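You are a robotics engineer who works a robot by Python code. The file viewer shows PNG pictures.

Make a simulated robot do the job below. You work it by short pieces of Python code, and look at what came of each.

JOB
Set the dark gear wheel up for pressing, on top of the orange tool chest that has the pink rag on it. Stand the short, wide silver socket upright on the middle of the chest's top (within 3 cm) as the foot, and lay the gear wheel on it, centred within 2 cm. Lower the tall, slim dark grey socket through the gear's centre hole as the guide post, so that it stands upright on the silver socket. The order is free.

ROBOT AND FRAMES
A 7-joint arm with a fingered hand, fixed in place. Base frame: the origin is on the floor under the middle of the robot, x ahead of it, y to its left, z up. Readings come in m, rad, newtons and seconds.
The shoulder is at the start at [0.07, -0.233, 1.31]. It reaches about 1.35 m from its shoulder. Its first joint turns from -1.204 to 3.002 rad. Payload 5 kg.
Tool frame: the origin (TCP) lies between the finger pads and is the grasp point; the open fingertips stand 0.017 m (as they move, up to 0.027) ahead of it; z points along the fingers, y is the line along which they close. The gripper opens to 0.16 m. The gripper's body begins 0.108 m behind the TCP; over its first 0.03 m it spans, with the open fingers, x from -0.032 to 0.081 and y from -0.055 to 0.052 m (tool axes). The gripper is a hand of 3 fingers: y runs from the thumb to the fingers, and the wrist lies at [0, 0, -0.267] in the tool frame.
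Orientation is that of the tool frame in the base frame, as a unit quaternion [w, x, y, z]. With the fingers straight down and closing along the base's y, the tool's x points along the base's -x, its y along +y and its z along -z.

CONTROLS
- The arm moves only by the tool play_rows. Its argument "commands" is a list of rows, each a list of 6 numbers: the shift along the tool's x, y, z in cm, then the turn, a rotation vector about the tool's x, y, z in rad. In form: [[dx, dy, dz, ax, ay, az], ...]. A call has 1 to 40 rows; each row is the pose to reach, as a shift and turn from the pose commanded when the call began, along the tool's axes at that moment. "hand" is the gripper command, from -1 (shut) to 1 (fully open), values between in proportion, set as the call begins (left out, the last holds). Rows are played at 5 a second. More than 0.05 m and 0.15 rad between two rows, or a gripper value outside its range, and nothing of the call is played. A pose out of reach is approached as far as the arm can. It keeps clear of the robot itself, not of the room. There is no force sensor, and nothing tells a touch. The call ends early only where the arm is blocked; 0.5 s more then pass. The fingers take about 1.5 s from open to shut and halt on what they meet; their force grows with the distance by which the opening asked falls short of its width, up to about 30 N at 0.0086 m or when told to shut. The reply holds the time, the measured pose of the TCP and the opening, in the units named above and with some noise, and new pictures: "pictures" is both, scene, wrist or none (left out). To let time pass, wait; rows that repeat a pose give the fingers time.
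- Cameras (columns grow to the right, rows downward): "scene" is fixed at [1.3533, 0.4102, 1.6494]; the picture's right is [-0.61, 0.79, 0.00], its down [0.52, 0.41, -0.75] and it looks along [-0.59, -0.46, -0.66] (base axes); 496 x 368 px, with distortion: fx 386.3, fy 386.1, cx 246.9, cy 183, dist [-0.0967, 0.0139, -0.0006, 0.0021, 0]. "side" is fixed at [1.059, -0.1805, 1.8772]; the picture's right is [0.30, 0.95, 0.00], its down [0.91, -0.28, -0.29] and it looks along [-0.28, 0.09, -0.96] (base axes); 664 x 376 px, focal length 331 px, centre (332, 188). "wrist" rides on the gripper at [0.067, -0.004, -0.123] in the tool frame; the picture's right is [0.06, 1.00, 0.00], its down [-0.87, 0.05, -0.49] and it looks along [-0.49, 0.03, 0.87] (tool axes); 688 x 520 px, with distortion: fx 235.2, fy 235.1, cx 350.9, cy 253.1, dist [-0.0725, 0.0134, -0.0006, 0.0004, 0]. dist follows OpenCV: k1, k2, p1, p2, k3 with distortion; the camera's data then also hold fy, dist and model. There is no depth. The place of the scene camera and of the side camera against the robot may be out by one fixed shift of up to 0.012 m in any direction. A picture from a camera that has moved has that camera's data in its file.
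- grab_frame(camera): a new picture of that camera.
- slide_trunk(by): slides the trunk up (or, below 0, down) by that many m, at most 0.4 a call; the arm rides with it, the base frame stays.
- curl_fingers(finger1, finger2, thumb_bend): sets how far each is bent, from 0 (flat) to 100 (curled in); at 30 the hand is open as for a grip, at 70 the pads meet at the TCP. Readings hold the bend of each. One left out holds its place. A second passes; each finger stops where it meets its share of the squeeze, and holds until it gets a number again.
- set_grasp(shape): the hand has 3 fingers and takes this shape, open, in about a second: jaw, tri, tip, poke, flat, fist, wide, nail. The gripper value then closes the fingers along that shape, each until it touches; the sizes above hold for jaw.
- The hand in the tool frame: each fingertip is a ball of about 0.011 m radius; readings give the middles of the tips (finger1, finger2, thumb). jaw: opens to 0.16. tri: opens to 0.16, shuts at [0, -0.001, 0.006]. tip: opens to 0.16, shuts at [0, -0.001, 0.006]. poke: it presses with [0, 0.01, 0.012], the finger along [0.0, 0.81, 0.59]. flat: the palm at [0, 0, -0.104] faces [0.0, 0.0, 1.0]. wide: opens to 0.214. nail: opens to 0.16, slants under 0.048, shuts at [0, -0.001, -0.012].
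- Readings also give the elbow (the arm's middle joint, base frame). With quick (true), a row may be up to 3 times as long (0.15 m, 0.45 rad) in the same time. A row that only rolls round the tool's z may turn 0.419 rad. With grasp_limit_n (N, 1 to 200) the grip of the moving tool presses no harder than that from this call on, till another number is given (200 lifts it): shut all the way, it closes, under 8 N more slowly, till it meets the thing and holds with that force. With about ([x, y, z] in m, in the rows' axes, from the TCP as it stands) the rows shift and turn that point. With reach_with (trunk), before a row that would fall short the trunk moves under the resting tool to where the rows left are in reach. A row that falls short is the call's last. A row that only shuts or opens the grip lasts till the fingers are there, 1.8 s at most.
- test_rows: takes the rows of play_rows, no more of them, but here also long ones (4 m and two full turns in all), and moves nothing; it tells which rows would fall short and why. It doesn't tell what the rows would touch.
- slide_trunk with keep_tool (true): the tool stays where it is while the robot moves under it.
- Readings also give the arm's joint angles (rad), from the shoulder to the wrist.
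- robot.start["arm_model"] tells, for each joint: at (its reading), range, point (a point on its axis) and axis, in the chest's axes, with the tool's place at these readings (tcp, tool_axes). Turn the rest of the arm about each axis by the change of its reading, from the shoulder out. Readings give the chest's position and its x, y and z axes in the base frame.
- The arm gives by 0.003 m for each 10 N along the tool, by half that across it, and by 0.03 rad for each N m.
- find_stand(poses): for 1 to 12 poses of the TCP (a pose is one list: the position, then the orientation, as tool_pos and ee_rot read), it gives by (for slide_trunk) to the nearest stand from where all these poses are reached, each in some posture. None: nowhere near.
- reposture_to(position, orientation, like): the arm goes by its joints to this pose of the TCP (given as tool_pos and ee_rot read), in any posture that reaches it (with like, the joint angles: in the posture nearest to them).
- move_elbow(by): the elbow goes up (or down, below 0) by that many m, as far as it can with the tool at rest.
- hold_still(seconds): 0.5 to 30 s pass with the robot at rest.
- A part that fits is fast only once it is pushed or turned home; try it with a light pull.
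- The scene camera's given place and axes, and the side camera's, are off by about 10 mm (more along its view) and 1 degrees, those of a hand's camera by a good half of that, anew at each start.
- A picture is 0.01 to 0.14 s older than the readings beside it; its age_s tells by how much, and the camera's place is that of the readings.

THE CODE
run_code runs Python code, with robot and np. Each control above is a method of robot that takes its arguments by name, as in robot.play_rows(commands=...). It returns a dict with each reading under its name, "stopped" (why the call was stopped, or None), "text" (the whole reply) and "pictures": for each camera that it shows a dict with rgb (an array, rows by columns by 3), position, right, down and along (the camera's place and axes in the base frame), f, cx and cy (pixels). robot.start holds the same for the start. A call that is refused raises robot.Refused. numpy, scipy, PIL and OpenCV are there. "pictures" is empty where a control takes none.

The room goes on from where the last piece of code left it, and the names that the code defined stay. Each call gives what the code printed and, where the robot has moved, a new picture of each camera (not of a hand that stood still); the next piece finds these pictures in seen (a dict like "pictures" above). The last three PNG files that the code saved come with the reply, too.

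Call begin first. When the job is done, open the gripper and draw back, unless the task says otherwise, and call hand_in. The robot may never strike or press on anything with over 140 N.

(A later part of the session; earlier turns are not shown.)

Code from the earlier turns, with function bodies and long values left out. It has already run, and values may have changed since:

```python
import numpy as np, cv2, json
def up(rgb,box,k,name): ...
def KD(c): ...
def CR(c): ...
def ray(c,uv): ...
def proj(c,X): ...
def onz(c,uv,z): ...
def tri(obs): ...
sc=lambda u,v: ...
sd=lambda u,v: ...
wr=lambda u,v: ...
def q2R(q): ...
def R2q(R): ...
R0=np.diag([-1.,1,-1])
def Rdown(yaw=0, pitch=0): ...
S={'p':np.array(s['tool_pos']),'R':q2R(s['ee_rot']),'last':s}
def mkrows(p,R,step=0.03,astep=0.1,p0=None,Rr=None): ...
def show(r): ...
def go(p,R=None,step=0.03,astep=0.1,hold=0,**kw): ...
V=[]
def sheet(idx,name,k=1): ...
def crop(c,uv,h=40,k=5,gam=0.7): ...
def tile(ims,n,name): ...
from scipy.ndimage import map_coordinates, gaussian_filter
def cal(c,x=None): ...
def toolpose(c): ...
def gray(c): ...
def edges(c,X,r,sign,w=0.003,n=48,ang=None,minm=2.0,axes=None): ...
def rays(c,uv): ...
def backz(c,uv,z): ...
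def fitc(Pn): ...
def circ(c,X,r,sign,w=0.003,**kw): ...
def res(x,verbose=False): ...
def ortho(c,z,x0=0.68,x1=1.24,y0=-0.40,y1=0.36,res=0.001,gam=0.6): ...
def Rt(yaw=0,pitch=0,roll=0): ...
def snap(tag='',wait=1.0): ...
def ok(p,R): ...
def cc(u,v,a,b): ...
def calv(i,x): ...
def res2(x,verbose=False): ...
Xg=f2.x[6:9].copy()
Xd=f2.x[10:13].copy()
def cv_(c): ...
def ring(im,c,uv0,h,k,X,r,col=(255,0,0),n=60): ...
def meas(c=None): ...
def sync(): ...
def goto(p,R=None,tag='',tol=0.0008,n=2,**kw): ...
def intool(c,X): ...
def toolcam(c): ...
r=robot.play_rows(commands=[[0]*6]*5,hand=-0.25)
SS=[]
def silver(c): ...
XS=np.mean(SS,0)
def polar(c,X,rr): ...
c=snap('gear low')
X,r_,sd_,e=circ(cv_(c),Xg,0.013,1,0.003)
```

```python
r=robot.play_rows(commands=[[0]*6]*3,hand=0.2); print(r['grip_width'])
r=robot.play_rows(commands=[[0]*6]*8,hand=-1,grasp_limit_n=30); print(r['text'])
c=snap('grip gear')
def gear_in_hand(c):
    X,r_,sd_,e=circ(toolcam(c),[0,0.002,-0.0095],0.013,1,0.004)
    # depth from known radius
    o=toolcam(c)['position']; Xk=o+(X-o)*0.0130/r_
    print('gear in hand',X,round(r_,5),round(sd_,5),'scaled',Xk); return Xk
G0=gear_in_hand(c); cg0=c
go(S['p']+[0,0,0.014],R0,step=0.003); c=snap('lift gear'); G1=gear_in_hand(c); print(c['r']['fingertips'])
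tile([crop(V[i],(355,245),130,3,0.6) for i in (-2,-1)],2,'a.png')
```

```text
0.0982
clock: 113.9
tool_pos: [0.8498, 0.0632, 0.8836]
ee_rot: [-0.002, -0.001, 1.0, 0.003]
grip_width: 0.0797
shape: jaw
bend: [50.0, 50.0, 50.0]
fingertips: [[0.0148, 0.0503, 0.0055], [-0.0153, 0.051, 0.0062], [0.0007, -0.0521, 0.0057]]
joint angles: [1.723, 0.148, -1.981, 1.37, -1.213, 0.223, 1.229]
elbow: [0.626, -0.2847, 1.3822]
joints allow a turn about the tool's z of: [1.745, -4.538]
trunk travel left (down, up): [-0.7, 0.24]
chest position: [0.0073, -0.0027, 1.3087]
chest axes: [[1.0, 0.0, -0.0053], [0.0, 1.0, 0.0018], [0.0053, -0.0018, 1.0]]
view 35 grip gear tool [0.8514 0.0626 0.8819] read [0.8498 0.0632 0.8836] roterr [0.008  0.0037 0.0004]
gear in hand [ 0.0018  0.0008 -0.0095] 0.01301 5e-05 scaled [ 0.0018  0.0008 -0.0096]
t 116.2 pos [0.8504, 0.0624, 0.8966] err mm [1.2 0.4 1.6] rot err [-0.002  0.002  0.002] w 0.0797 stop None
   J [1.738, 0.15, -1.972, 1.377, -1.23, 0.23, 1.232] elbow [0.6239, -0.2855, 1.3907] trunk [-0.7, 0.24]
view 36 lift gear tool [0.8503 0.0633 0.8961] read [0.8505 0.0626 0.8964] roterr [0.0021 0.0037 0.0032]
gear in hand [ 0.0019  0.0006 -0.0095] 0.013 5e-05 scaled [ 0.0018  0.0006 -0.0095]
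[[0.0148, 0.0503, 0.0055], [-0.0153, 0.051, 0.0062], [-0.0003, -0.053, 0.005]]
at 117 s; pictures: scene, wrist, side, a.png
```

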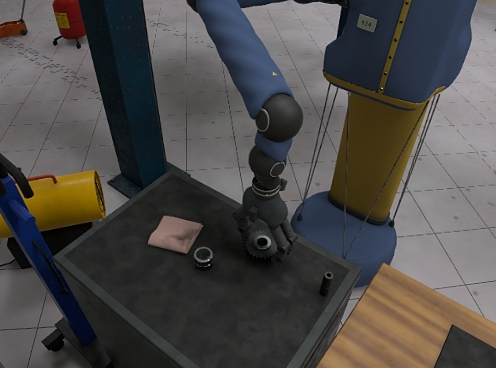

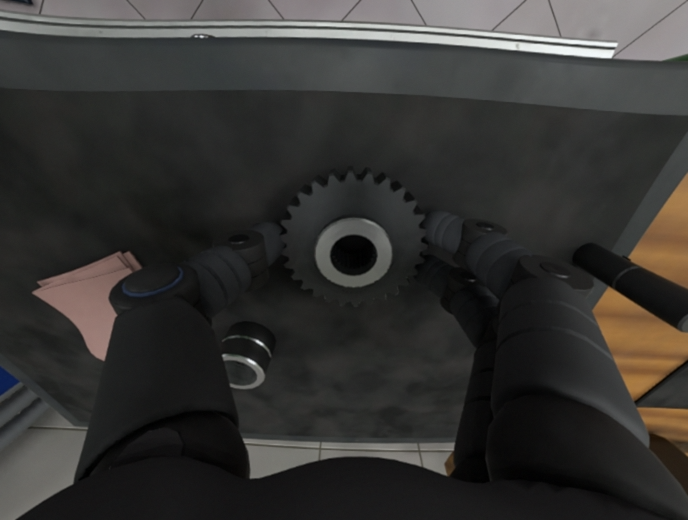

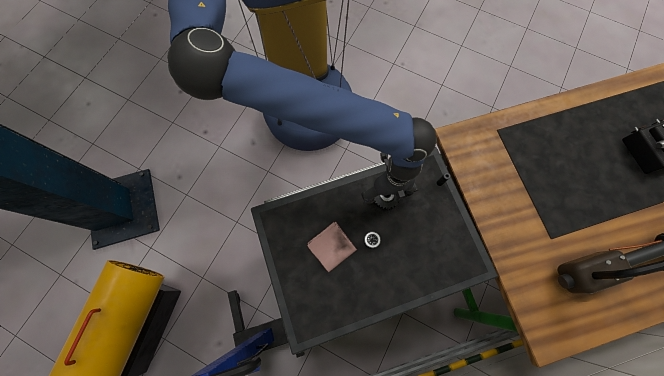

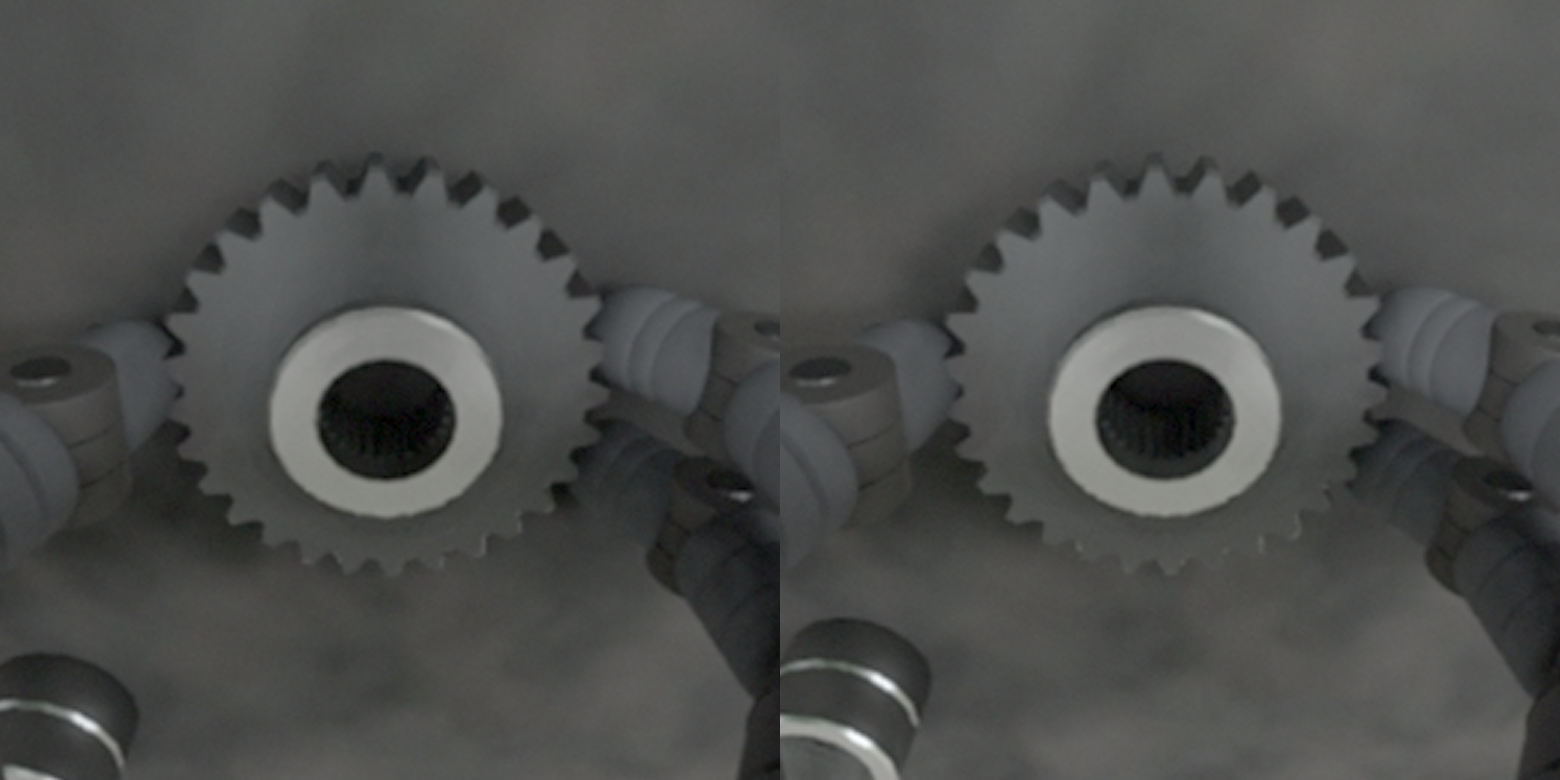

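```python
go([0.85,0.062,0.955],R0,step=0.01); c=snap('gear up'); gear_in_hand(c)
c=goto([0.970,-0.0262,0.955],R0,'gear over',step=0.012,n=1); gear_in_hand(c)
sync(); c=goto([0.970,-0.0262,0.928],R0,'gear over',step=0.006,n=1); Gh=gear_in_hand(c)
p,R=meas(); print('gear bottom',p+R@(Gh+[0,0,0.0267]),'silver',XS)
```

```text
t 119.1 pos [0.8509, 0.0627, 0.9555] err mm [0.9 0.7 0.5] rot err [-0.002  0.002  0.004] w 0.0797 stop None
   J [1.822, 0.152, -1.977, 1.398, -1.25, 0.304, 1.243] elbow [0.6156, -0.2857, 1.4327] trunk [-0.7, 0.24]
view 37 gear up tool [0.851  0.0607 0.9544] read [0.8506 0.062  0.9552] roterr [0.0001 0.0057 0.003 ]
gear in hand [ 0.0019  0.0006 -0.0095] 0.01302 6e-05 scaled [ 0.002   0.0005 -0.0097]
t 123.2 pos [0.9719, -0.0254, 0.9537] err mm [ 1.9  0.8 -1.3] rot err [-0.002  0.002  0.002] w 0.0797 stop None
   J [1.803, 0.124, -2.1, 1.052, -1.243, 0.442, 0.939] elbow [0.6192, -0.2711, 1.4233] trunk [-0.7, 0.24]
view 38 gear over tool [ 0.971  -0.0268  0.9541] read [ 0.972  -0.0254  0.9535] roterr [-0.0008  0.0042  0.0023]
t 125.1 pos [0.9692, -0.0278, 0.9572] err mm [-0.8 -1.6  2.2] rot err [ 0.006 -0.002  0.004] w 0.0797 stop None
   J [1.806, 0.138, -2.089, 1.079, -1.236, 0.428, 0.951] elbow [0.6209, -0.277, 1.4228] trunk [-0.7, 0.24]
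view 39 gear over tool [ 0.9696 -0.028   0.9562] read [ 0.9694 -0.0278  0.957 ] roterr [ 0.0072 -0.0007  0.0023]
gear in hand [ 0.0019  0.0006 -0.0095] 0.01304 8e-05 scaled [ 0.0021  0.0005 -0.0099]
t 127.0 pos [0.9685, -0.025, 0.9279] err mm [-1.5  1.2 -0.1] rot err [ 0.002 -0.006 -0.008] w 0.0797 stop None
   J [1.773, 0.129, -2.091, 1.065, -1.22, 0.401, 0.963] elbow [0.625, -0.2753, 1.4052] trunk [-0.7, 0.24]
view 40 gear over tool [ 0.969  -0.0245  0.9289] read [ 0.9684 -0.025   0.9281] roterr [ 0.0013 -0.0041 -0.0059]
t 128.3 pos [0.972, -0.0263, 0.9273] err mm [ 2.  -0.1 -0.7] rot err [-0.004  0.004  0.002] w 0.0797 stop None
   J [1.773, 0.122, -2.1, 1.047, -1.227, 0.415, 0.942] elbow [0.6261, -0.2689, 1.4046] trunk [-0.7, 0.24]
view 41 gear over tool [ 0.9714 -0.0267  0.9291] read [ 0.972  -0.0261  0.9274] roterr [-0.0029  0.0029  0.0024]
gear in hand [ 0.0019  0.0005 -0.0095] 0.01305 6e-05 scaled [ 0.0021  0.0005 -0.01  ]
gear bottom [ 0.9695 -0.0259  0.9115] silver [ 0.9682 -0.0256  0.902 ]
at 129 s; pictures: scene, wrist, side
```

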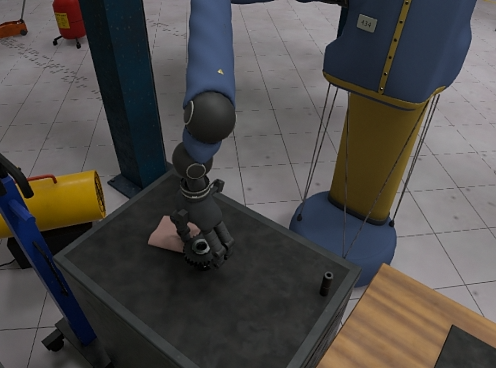

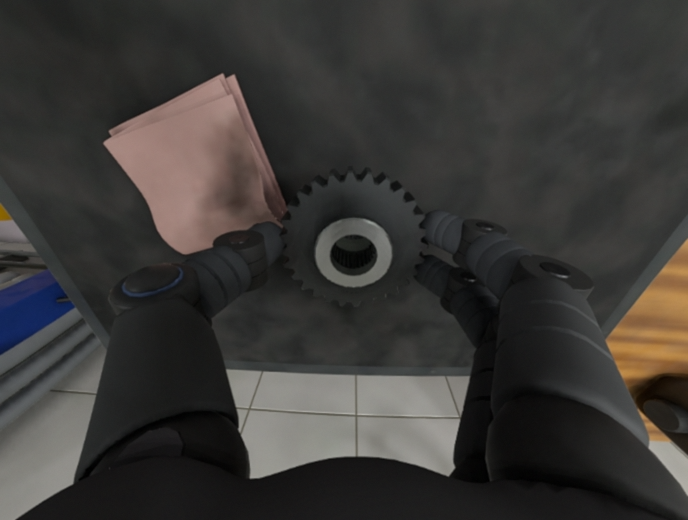

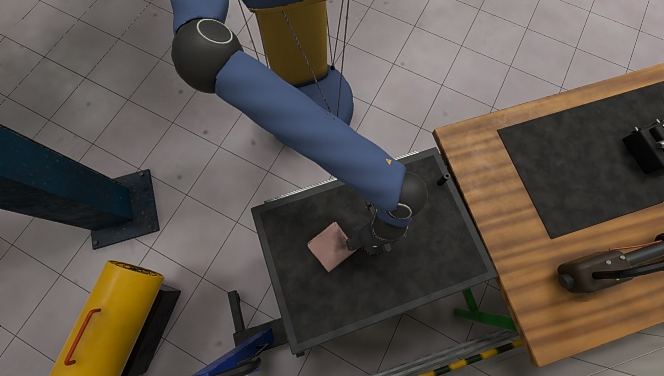

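```python
for z in (0.9225,0.9195,0.9175):
    go([0.9694,-0.0262,z],R0,step=0.002); c=snap('gear down',0.5); Gh=gear_in_hand(c)
    p,R=meas(); print('gear bottom',p+R@(Gh+[0,0,0.0267]))
```

```text
t 129.8 pos [0.9704, -0.0263, 0.9222] err mm [ 1.  -0.1 -0.3] rot err [-0.004  0.004  0.002] w 0.0797 stop None
   J [1.766, 0.124, -2.098, 1.051, -1.223, 0.407, 0.946] elbow [0.6225, -0.2679, 1.4028] trunk [-0.7, 0.24]
view 42 gear down tool [ 0.9703 -0.0259  0.9225] read [ 0.9704 -0.0263  0.9223] roterr [-0.0033  0.0038  0.0024]
gear in hand [ 0.0019  0.0005 -0.0095] 0.01305 6e-05 scaled [ 0.0021  0.0005 -0.0099]
gear bottom [ 0.9681 -0.0257  0.9056]
t 130.9 pos [0.9705, -0.0264, 0.9197] err mm [ 1.1 -0.2  0.2] rot err [-0.004  0.004  0.002] w 0.0797 stop None
   J [1.765, 0.122, -2.098, 1.049, -1.222, 0.407, 0.946] elbow [0.6236, -0.2735, 1.3973] trunk [-0.7, 0.24]
view 43 gear down tool [ 0.9692 -0.0269  0.9214] read [ 0.9705 -0.0264  0.9197] roterr [-0.0013  0.0026  0.0011]
gear in hand [ 0.0018  0.0005 -0.0095] 0.01305 6e-05 scaled [ 0.002   0.0005 -0.0099]
gear bottom [ 0.9678 -0.0262  0.9037]
t 132.1 pos [0.972, -0.0251, 0.9196] err mm [2.6 1.1 2.1] rot err [-0.002  0.002  0.002] w 0.0793 stop None
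   J [1.761, 0.122, -2.098, 1.044, -1.22, 0.407, 0.944] elbow [0.6262, -0.2678, 1.3984] trunk [-0.7, 0.24]
view 44 gear down tool [ 0.9709 -0.0257  0.9196] read [ 0.972  -0.0249  0.9195] roterr [0.0027 0.0042 0.0023]
gear in hand [ 0.0016  0.0005 -0.0095] 0.01307 5e-05 scaled [ 0.002   0.0004 -0.0101]
gear bottom [ 0.9694 -0.0248  0.9029]
at 133 s; pictures: scene, wrist, side
```

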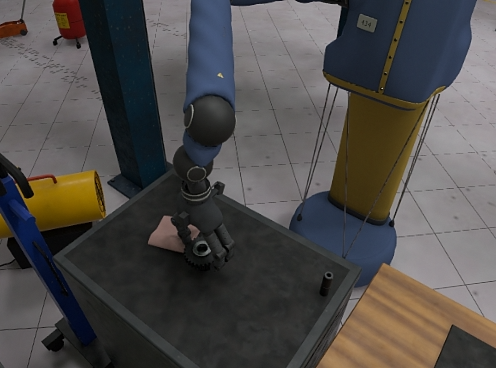

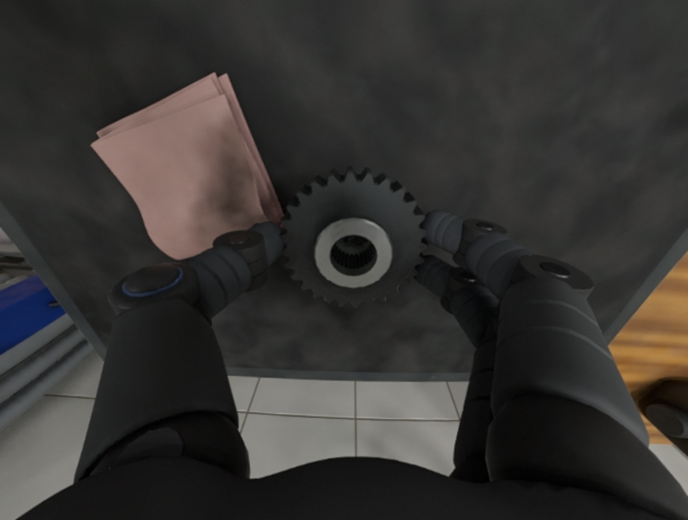

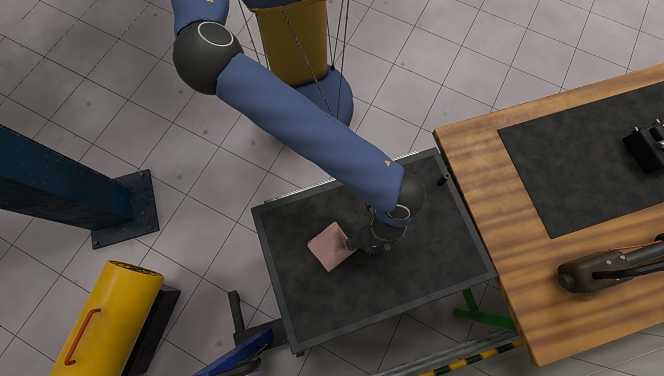

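```python
r=robot.play_rows(commands=[[0]*6]*4,hand=0.1); print(r['grip_width'])
r=robot.play_rows(commands=[[0]*6]*4,hand=0.4); print(r['grip_width'])
GG=[]
def gear(c,z=0.9287):
    X,r_,sd_,e=circ(cv_(c),[0.9685,-0.0255,z],0.013,1,0.004); print('gear',X,r_,sd_); GG.append(X); return X
gear(snap('rel'))
go([0.9694,-0.0262,0.96],R0,step=0.01); gear(snap('up'))
go([0.9694,-0.0262,1.0],R0,step=0.02); gear(snap('up'))
go([1.02,-0.0262,1.0],R0,step=0.02); c=snap('top view'); gear(c)
tile([crop(c,proj(cv_(c),GG[-1])[0],70,6,0.5)],1,'a.png')
```

```text
0.087
0.1054
view 45 rel tool [ 0.9701 -0.0267  0.9183] read [ 0.9708 -0.0258  0.9177] roterr [-0.004   0.0031  0.0016]
gear [ 0.9696 -0.025   0.9287] 0.013219363566377332 5.775453634106984e-05
t 142.7 pos [0.97, -0.0256, 0.9592] err mm [ 0.6  0.6 -0.8] rot err [-0.004  0.002  0.002] w 0.1054 stop None
   J [1.808, 0.124, -2.1, 1.058, -1.244, 0.44, 0.942] elbow [0.6201, -0.2672, 1.4239] trunk [-0.7, 0.24]
view 46 up tool [ 0.9709 -0.0277  0.9582] read [ 0.9701 -0.0255  0.9592] roterr [-0.0031  0.0026  0.002 ]
gear [ 0.9696 -0.0251  0.9287] 0.013050175996503844 0.00010020840084688001
t 145.1 pos [0.9715, -0.0251, 0.9992] err mm [ 2.1  1.1 -0.8] rot err [-0.004  0.002  0.002] w 0.1054 stop None
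   J [1.847, 0.122, -2.086, 1.052, -1.286, 0.466, 0.925] elbow [0.6141, -0.2656, 1.4436] trunk [-0.7, 0.24]
view 47 up tool [ 0.9715 -0.0266  0.9986] read [ 0.9717 -0.0253  0.9991] roterr [-0.0032  0.0034  0.0026]
gear [ 0.9702 -0.0249  0.9287] 0.01298418042661238 0.0001533255454689551
t 147.5 pos [1.0212, -0.024, 1.0003] err mm [1.2 2.2 0.3] rot err [-0.002  0.008  0.002] w 0.1054 stop None
   J [1.808, 0.007, -2.166, 0.777, -1.316, 0.583, 0.77] elbow [0.6209, -0.2091, 1.4238] trunk [-0.7, 0.24]
view 48 top view tool [ 1.0213 -0.0243  1.0003] read [ 1.0211 -0.0239  1.0006] roterr [-0.0019  0.0026  0.002 ]
gear [ 0.9704 -0.0239  0.9287] 0.013058764864825304 5.4608647313764124e-05
at 149 s; pictures: scene, wrist, side, a.png
```

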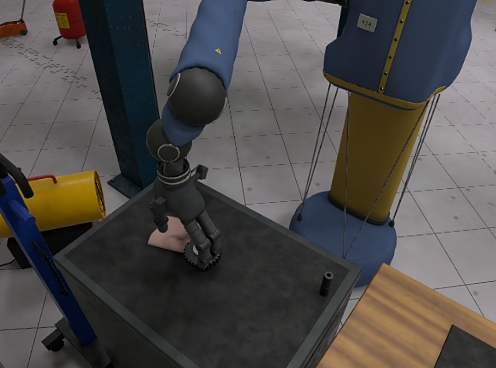

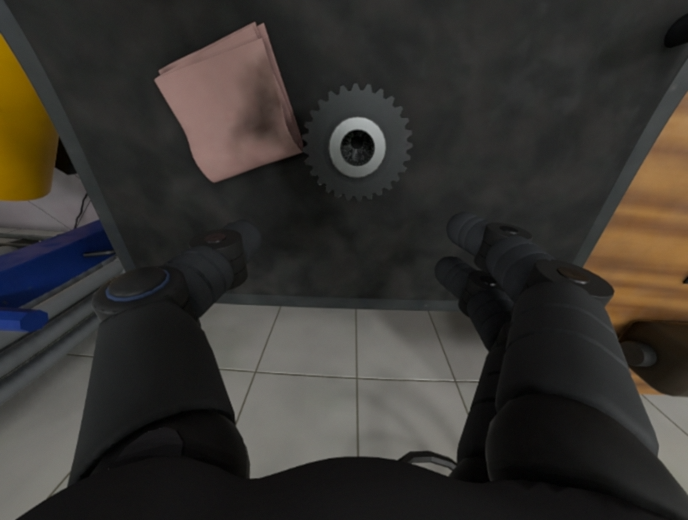

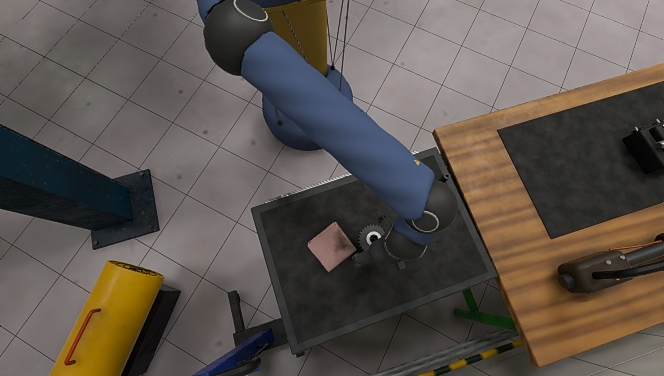

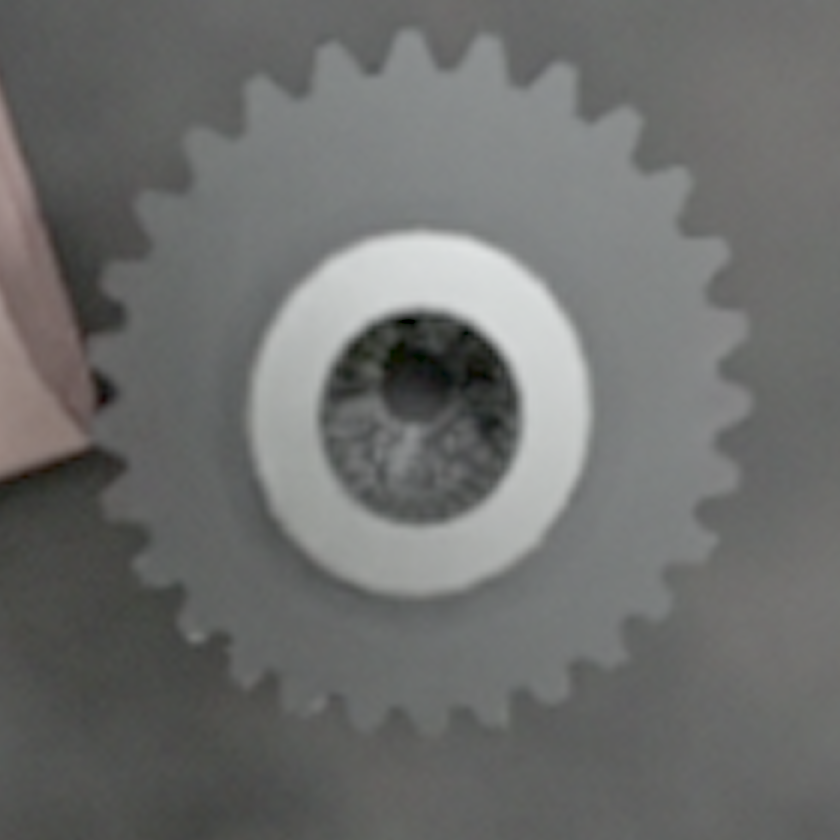

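```python
XG=np.mean(GG[:3],0); print(XG)
sync()
go([0.93,0.08,1.02],R0,step=0.025,hand=-0.1)
c=goto([0.8568,0.245,1.0],R0,'over dark',step=0.025,n=1)
def dark(c,X0):
    X,r_,sd_,e=circ(cv_(c),X0,0.005,1,0.003); X2,r2,sd2,e=circ(cv_(c),X,0.0098,-1,0.002); print('dark',X,round(r_,5),round(sd_,5),'outer',X2,round(r2,5),round(sd2,5),'tool',intool(c,X)); return X
dark(c,Xd); sync()
c=goto([0.8568,0.245,0.965],R0,'over dark',step=0.01,n=1); dark(c,Xd)
```

```text
[ 0.9698 -0.025   0.9287]
t 152.4 pos [0.9288, 0.0786, 1.018] err mm [-1.2 -1.4 -2. ] rot err [-0.004  0.     0.002] w 0.0715 stop None
   J [1.885, 0.016, -2.072, 1.105, -1.267, 0.492, 1.082] elbow [0.6053, -0.208, 1.4677] trunk [-0.7, 0.24]
t 154.4 pos [0.8562, 0.245, 0.9978] err mm [-0.6  0.  -2.2] rot err [-0.008  0.002  0.002] w 0.0719 stop None
   J [1.852, -0.183, -2.005, 1.066, -1.278, 0.469, 1.255] elbow [0.6008, -0.0978, 1.4483] trunk [-0.7, 0.24]
view 49 over dark tool [0.8564 0.2435 0.9984] read [0.8562 0.2448 0.998 ] roterr [-0.0041  0.0031  0.002 ]
t 155.5 pos [0.8572, 0.2464, 1.0013] err mm [0.4 1.4 1.3] rot err [ 0.002 -0.002  0.002] w 0.0719 stop None
   J [1.854, -0.176, -2.0, 1.075, -1.271, 0.461, 1.26] elbow [0.5998, -0.1004, 1.45] trunk [-0.7, 0.24]
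view 50 over dark tool [0.857  0.2441 1.0009] read [0.8572 0.2463 1.0012] roterr [ 0.0014 -0.0027  0.0016]
dark [0.8563 0.2489 0.9367] 0.00512 5e-05 outer [0.8556 0.2494 0.9367] 0.00993 0.00043 tool [0.0009 0.0047 0.0642]
t 157.3 pos [0.8566, 0.2458, 0.963] err mm [-0.2  0.8 -2. ] rot err [ 0.002  0.    -0.006] w 0.0719 stop None
   J [1.806, -0.178, -2.009, 1.07, -1.251, 0.426, 1.271] elbow [0.6063, -0.1008, 1.4248] trunk [-0.7, 0.24]
view 51 over dark tool [0.8578 0.2439 0.9633] read [0.8566 0.2457 0.9635] roterr [ 0.0017 -0.0017 -0.0048]
t 158.3 pos [0.8572, 0.2444, 0.9649] err mm [ 0.4 -0.6 -0.1] rot err [0.004 0.    0.002] w 0.0719 stop None
   J [1.81, -0.176, -2.009, 1.072, -1.251, 0.428, 1.264] elbow [0.606, -0.0994, 1.4266] trunk [-0.7, 0.24]
view 52 over dark tool [0.8575 0.2437 0.9643] read [0.8572 0.2443 0.9648] roterr [ 0.0022 -0.0005  0.002 ]
dark [0.8566 0.2482 0.9367] 0.00517 3e-05 outer [0.8559 0.2483 0.9367] 0.0099 0.00052 tool [0.0009 0.0044 0.0276]
at 159 s; pictures: scene, wrist, side
```

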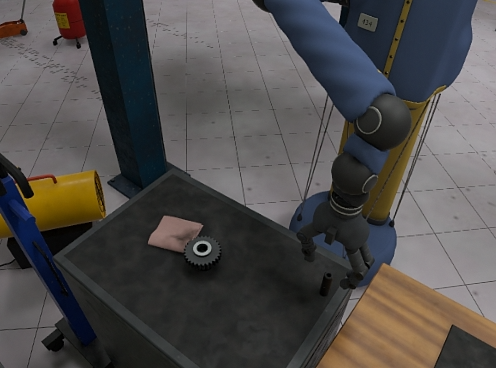

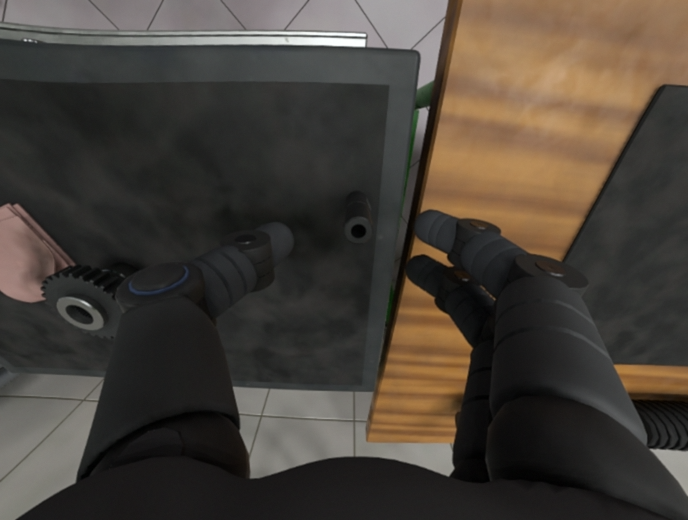

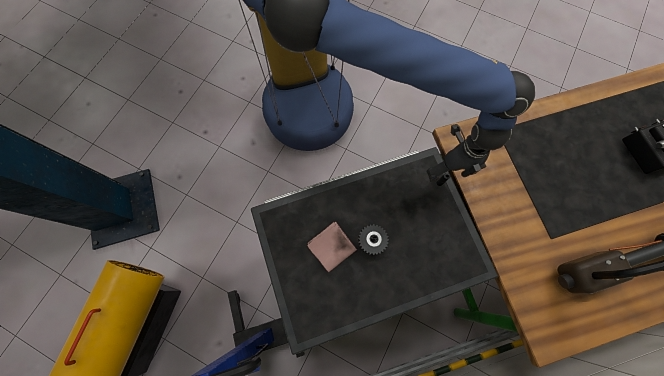

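```python
go([0.8564,0.2447,0.9335],R0,step=0.006,hand=-0.4); c=snap('at dark'); dark(c,Xd); print(meas()[0])
r=robot.play_rows(commands=[[0]*6]*3,hand=-0.72); c=snap('narrow'); dark(c,Xd); print(c['r']['grip_width'],c['r']['fingertips'])
tile([crop(c,(357,240),70,6,0.5)],1,'a.png')
```

```text
t 160.5 pos [0.856, 0.244, 0.9349] err mm [-0.4 -0.7  1.4] rot err [0.004 0.    0.004] w 0.0474 stop None
   J [1.796, -0.183, -2.042, 1.075, -1.211, 0.429, 1.283] elbow [0.6055, -0.098, 1.4097] trunk [-0.7, 0.24]
view 53 at dark tool [0.8561 0.2443 0.9343] read [0.8558 0.2438 0.9349] roterr [0.0024 0.0005 0.0041]
dark [0.8566 0.2477 0.9367] 0.00523 3e-05 outer [0.8559 0.2477 0.9367] 0.00993 0.00052 tool [-0.0006  0.0034 -0.0024]
[0.8559 0.244  0.9346]
view 54 narrow tool [0.8561 0.2443 0.9343] read [0.8558 0.2439 0.9349] roterr [0.0024 0.0004 0.0041]
dark [0.857  0.248  0.9367] 0.00521 4e-05 outer [0.8563 0.2482 0.9367] 0.00978 0.00043 tool [-0.001   0.0037 -0.0024]
0.0219 [[0.0151, 0.0218, 0.0066], [-0.014, 0.0224, 0.0062], [-0.0002, -0.0226, 0.0043]]
at 164 s; pictures: scene, wrist, side, a.png
```

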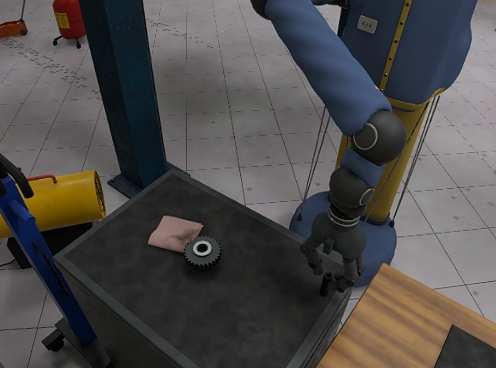

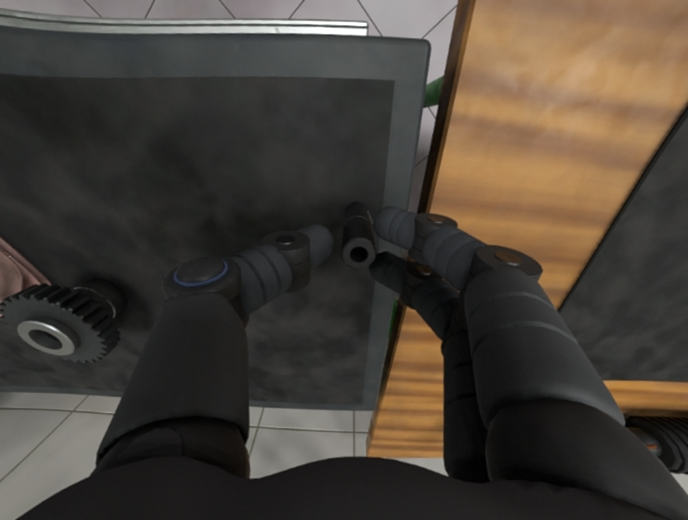

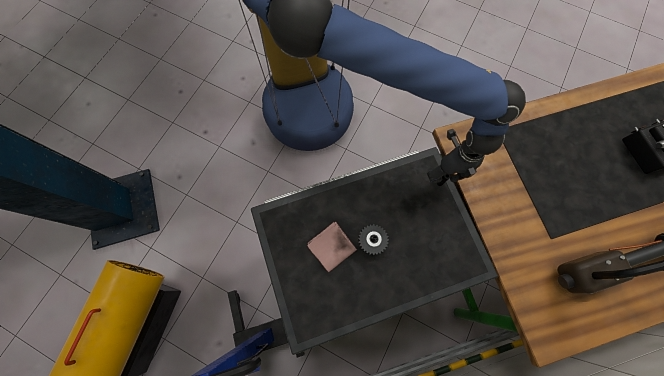

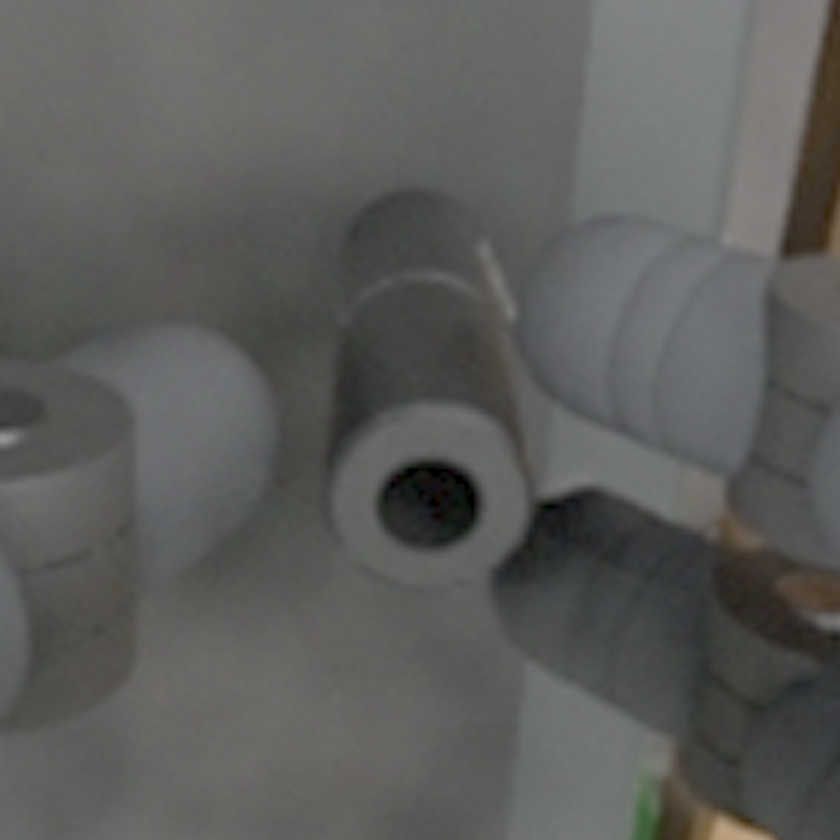

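```python
c_before=c
r=robot.play_rows(commands=[[0]*6]*10,hand=-1,grasp_limit_n=6); c=snap('grip dark'); dark(c,Xd); print(c['r']['grip_width'],c['r']['fingertips'])
tile([crop(c_before,(357,240),60,6,0.5),crop(c,(357,240),60,6,0.5)],2,'a.png')
```

```text
view 55 grip dark tool [0.856  0.2443 0.9343] read [0.8558 0.2439 0.9349] roterr [0.0027 0.0004 0.0042]
dark [0.8571 0.2478 0.9367] 0.00524 5e-05 outer [0.8567 0.2481 0.9367] 0.00951 0.00043 tool [-0.0012  0.0035 -0.0024]
0.0056 [[0.0152, 0.0124, 0.0077], [-0.0147, 0.0172, 0.0069], [0.0001, -0.0156, 0.0057]]
at 167 s; pictures: scene, wrist, side, a.png
```

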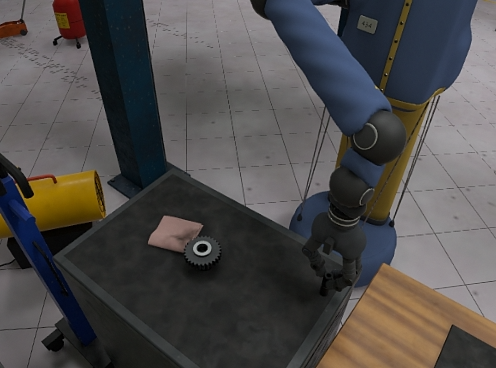

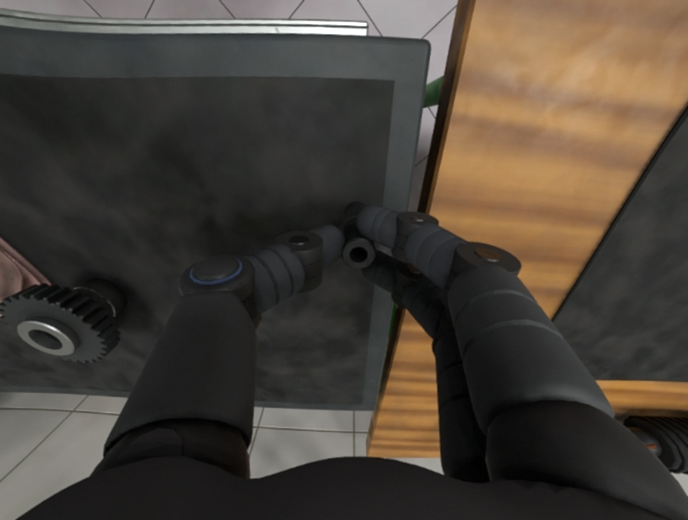

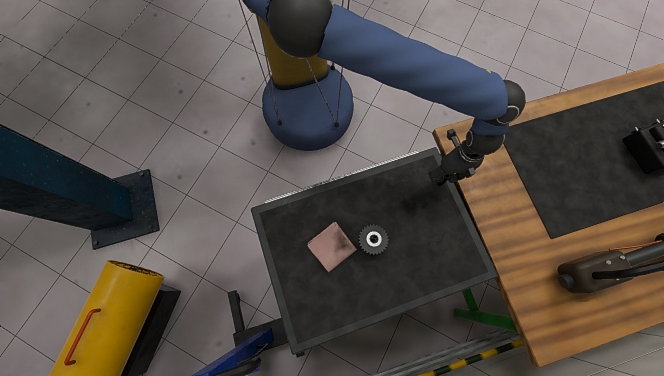

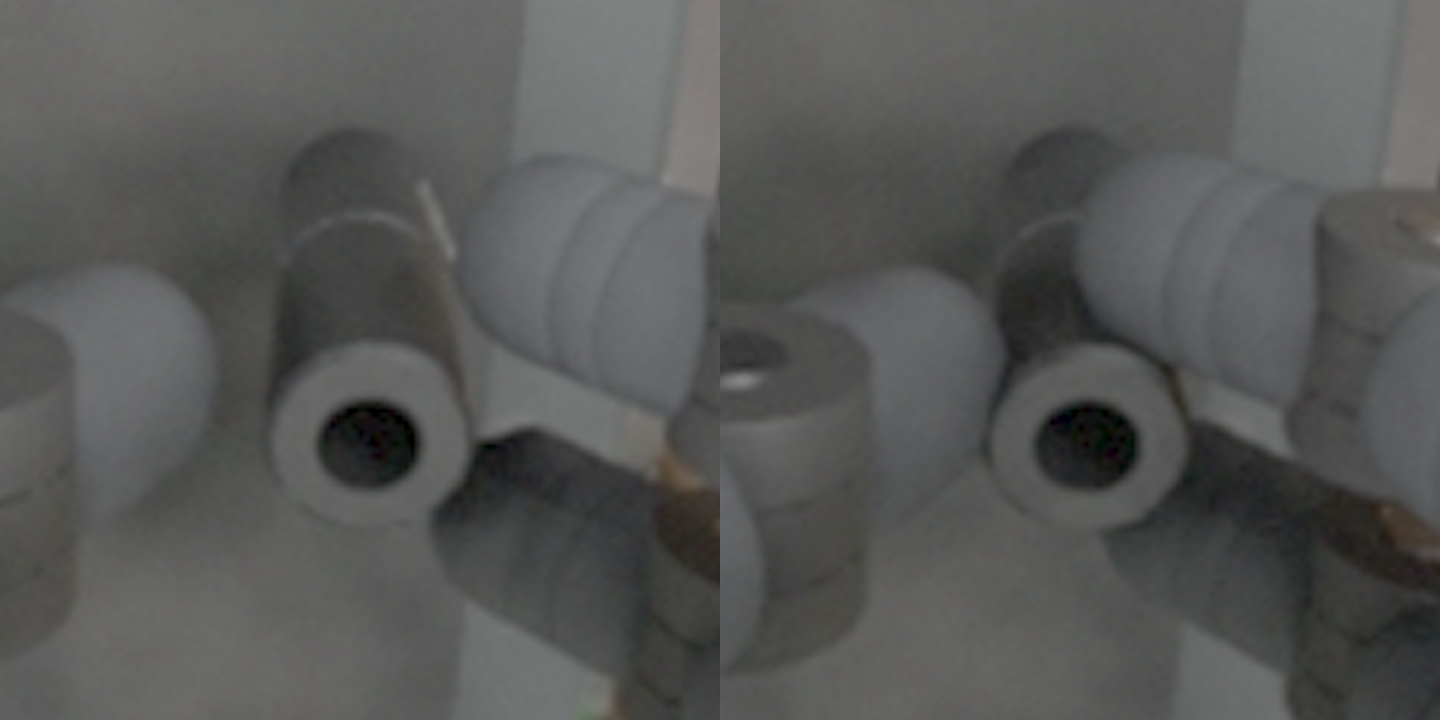

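```python
r=robot.play_rows(commands=[[0]*6]*5,hand=-1,grasp_limit_n=10); c1=snap('grip dark 10'); dark(c1,Xd); print(c1['r']['grip_width'],c1['r']['fingertips'])
go(S['p']+[0,0,0.008],R0,step=0.002); c2=snap('lift dark'); print(c2['r']['grip_width'],c2['r']['fingertips'])
def dark_in_hand(c):
    X,r_,sd_,e=circ(toolcam(c),[-0.001,0.0035,-0.0024],0.0052,1,0.003); print('dark in hand',X,round(r_,5),round(sd_,5)); return X
dark_in_hand(c1);dark_in_hand(c2)
tile([crop(c1,(357,240),60,6,0.5),crop(c2,(357,240),60,6,0.5)],2,'a.png')
```

```text
view 56 grip dark 10 tool [0.8561 0.2443 0.9342] read [0.8558 0.2439 0.9348] roterr [0.0027 0.0004 0.0042]
dark [0.8573 0.2479 0.9367] 0.00524 4e-05 outer [0.857  0.2481 0.9367] 0.0095 0.00049 tool [-0.0012  0.0036 -0.0025]
0.0058 [[0.0145, 0.0105, 0.0058], [-0.0154, 0.0165, 0.0069], [0.0001, -0.0156, 0.0057]]
t 171.0 pos [0.8545, 0.2445, 0.9426] err mm [-1.9 -0.2  1.1] rot err [0.004 0.    0.004] w 0.0058 stop None
   J [1.803, -0.182, -2.035, 1.079, -1.218, 0.431, 1.283] elbow [0.6075, -0.0968, 1.4153] trunk [-0.696, 0.244]
view 57 lift dark tool [0.8556 0.2446 0.9422] read [0.8546 0.2446 0.9425] roterr [0.0019 0.0021 0.0017]
0.0061 [[0.015, 0.0102, 0.0064], [-0.0154, 0.0165, 0.0069], [0.0001, -0.0156, 0.0057]]
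dark in hand [-0.0012  0.0037 -0.0024] 0.00523 4e-05
dark in hand [-0.0015  0.0039 -0.0024] 0.00519 5e-05
at 172 s; pictures: scene, wrist, side, a.png
```

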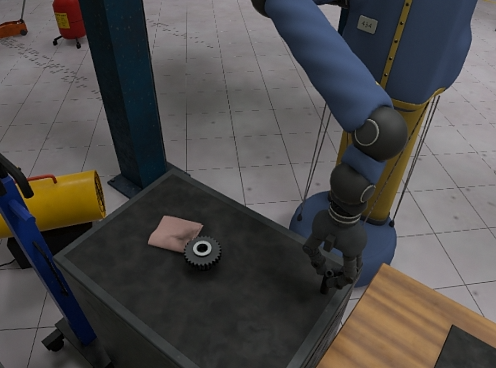

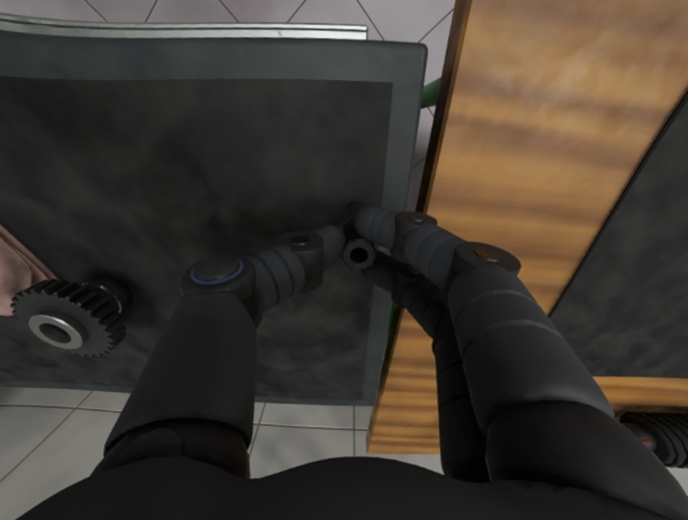

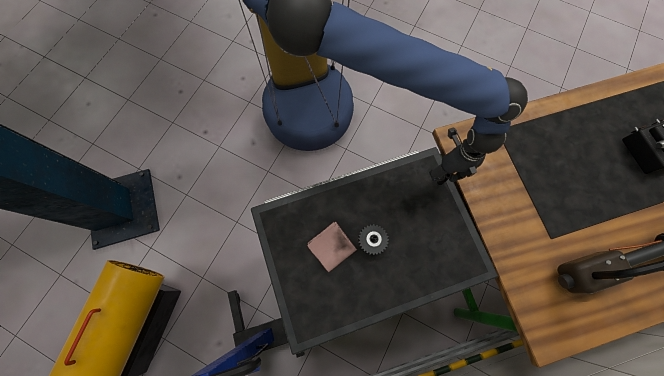

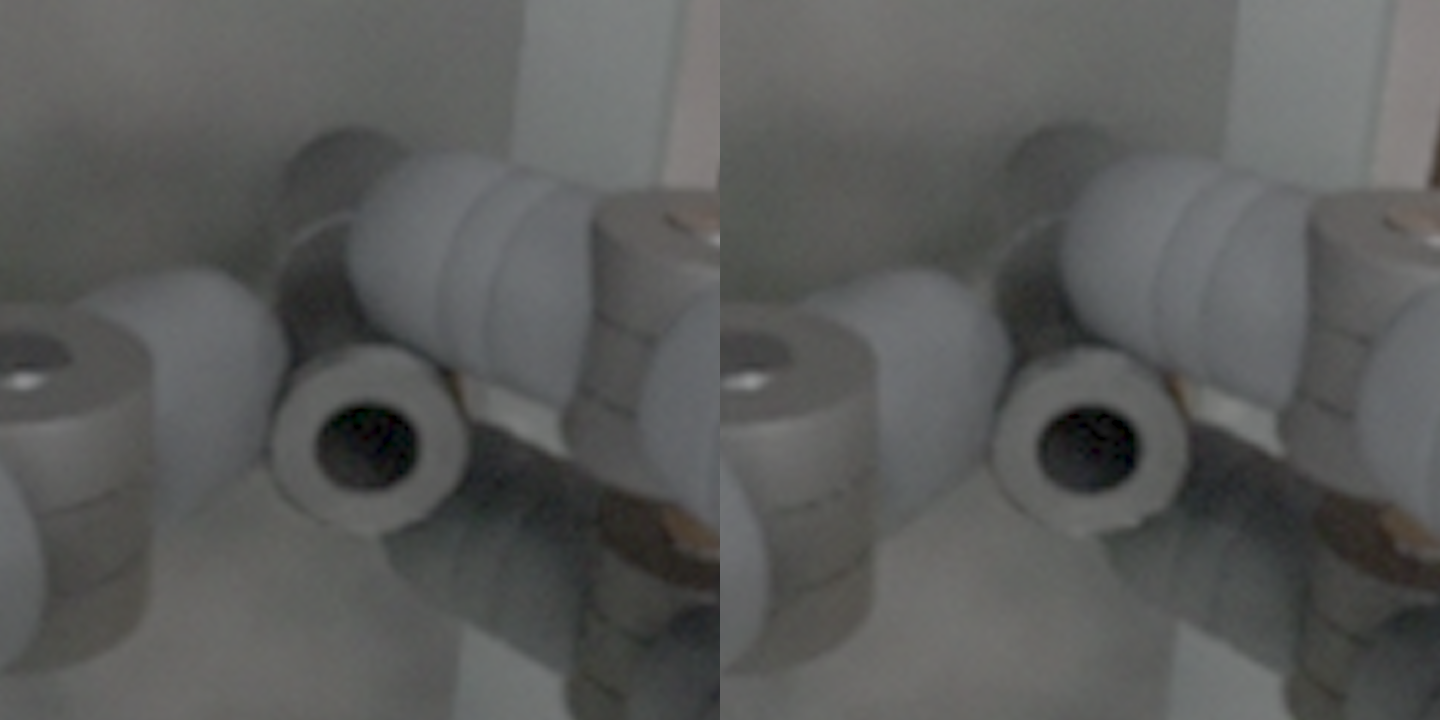

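```python
for k in range(2):
    c3=snap('wait',3.0); dark_in_hand(c3); print(c3['r']['grip_width'],c3['r']['fingertips'])
tile([crop(c2,(357,240),60,6,0.5),crop(c3,(357,240),60,6,0.5)],2,'a.png')
```

```text
view 58 wait tool [0.8556 0.2446 0.9422] read [0.8546 0.2446 0.9425] roterr [0.0019 0.0021 0.0017]
dark in hand [-0.0012  0.0041 -0.0024] 0.00522 5e-05
0.0054 [[0.0147, 0.0107, 0.0059], [-0.0154, 0.0165, 0.0069], [-0.0004, -0.0144, 0.0041]]
view 59 wait tool [0.8556 0.2446 0.9422] read [0.8546 0.2446 0.9425] roterr [0.0019 0.0021 0.0017]
dark in hand [-0.0013  0.0041 -0.0024] 0.00521 5e-05
0.0054 [[0.0147, 0.0107, 0.0059], [-0.0154, 0.0165, 0.0069], [-0.0004, -0.0144, 0.0041]]
at 178 s; pictures: scene, wrist, side, a.png
```

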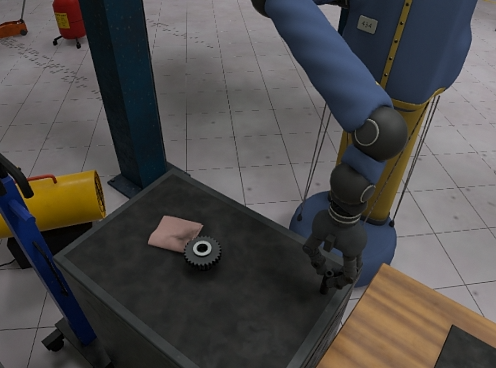

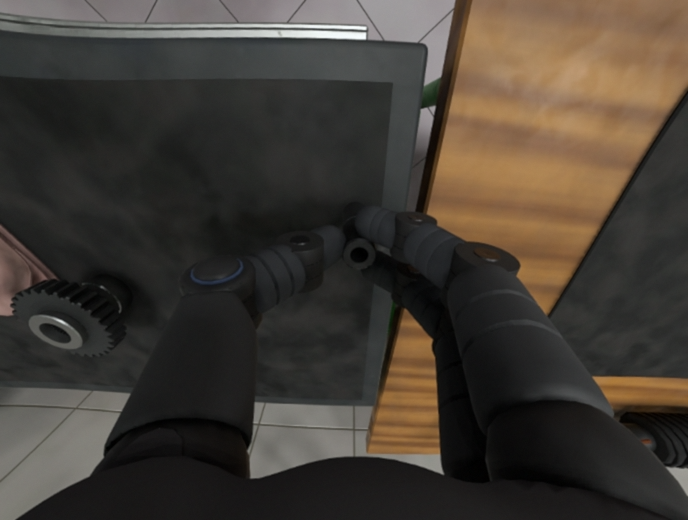

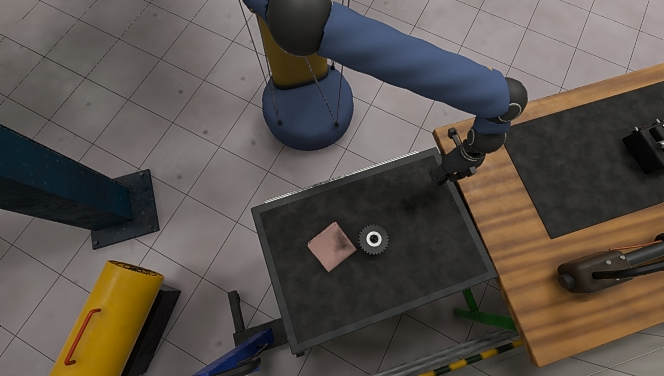

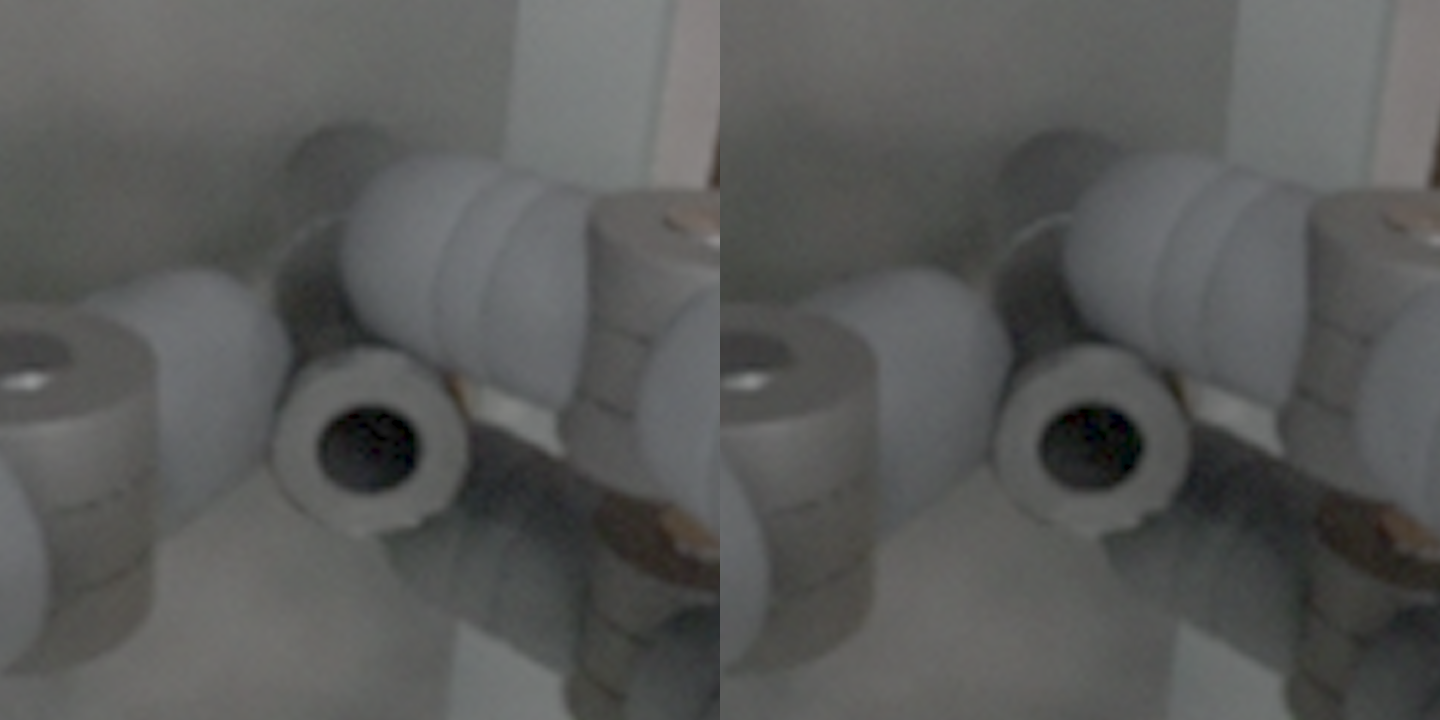

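```python
sync()
go([0.856,0.2445,1.025],R0,step=0.008)
go([0.9685,-0.028,1.025],R0,step=0.012); c=snap('post over'); dark_in_hand(c); print(c['r']['fingertips'])
sync(); go([0.9685,-0.028,1.012],R0,step=0.004); c=snap('post over'); dark_in_hand(c)
tile([crop(V[-2],(357,225),55,7,0.6),crop(c,(357,225),55,7,0.6)],2,'a.png')
def fixcams():
    a=robot.grab_frame(camera='scene')['pictures']['scene']; b=robot.grab_frame(camera='side')['pictures']['side']; return a,b
a,b=fixcams()
tile([crop(a,(202,235),45,8,0.6),crop(b,(375,238),45,8,0.6)],2,'b.png')
```

```text
t 180.6 pos [0.8561, 0.247, 1.0253] err mm [0.1 2.5 0.3] rot err [0.004 0.    0.004] w 0.0058 stop None
   J [1.915, -0.185, -2.035, 1.084, -1.251, 0.538, 1.276] elbow [0.5885, -0.0964, 1.4707] trunk [-0.696, 0.244]
t 185.9 pos [0.9679, -0.027, 1.0259] err mm [-0.6  1.   0.9] rot err [-0.006  0.004  0.004] w 0.0058 stop None
   J [1.922, 0.105, -2.176, 1.086, -1.23, 0.56, 0.967] elbow [0.6063, -0.2598, 1.4789] trunk [-0.696, 0.244]
view 60 post over tool [ 0.9693 -0.028   1.0267] read [ 0.968  -0.027   1.0257] roterr [-0.008   0.0018  0.0017]
dark in hand [-0.0012  0.004  -0.0024] 0.00524 6e-05
[[0.0153, 0.0102, 0.0059], [-0.0154, 0.0165, 0.0069], [-0.0003, -0.0158, 0.0051]]
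t 188.0 pos [0.9686, -0.0284, 1.0117] err mm [ 0.1 -0.4 -0.3] rot err [ 0.    -0.004  0.   ] w 0.0058 stop None
   J [1.906, 0.117, -2.169, 1.098, -1.213, 0.536, 0.977] elbow [0.6064, -0.2666, 1.4748] trunk [-0.696, 0.244]
view 61 post over tool [ 0.9685 -0.0294  1.0126] read [ 0.9685 -0.0283  1.0122] roterr [-0.0008 -0.0047  0.0041]
dark in hand [-0.0012  0.004  -0.0024] 0.00521 6e-05
at 189 s; pictures: scene, wrist, side, a.png, b.png
```

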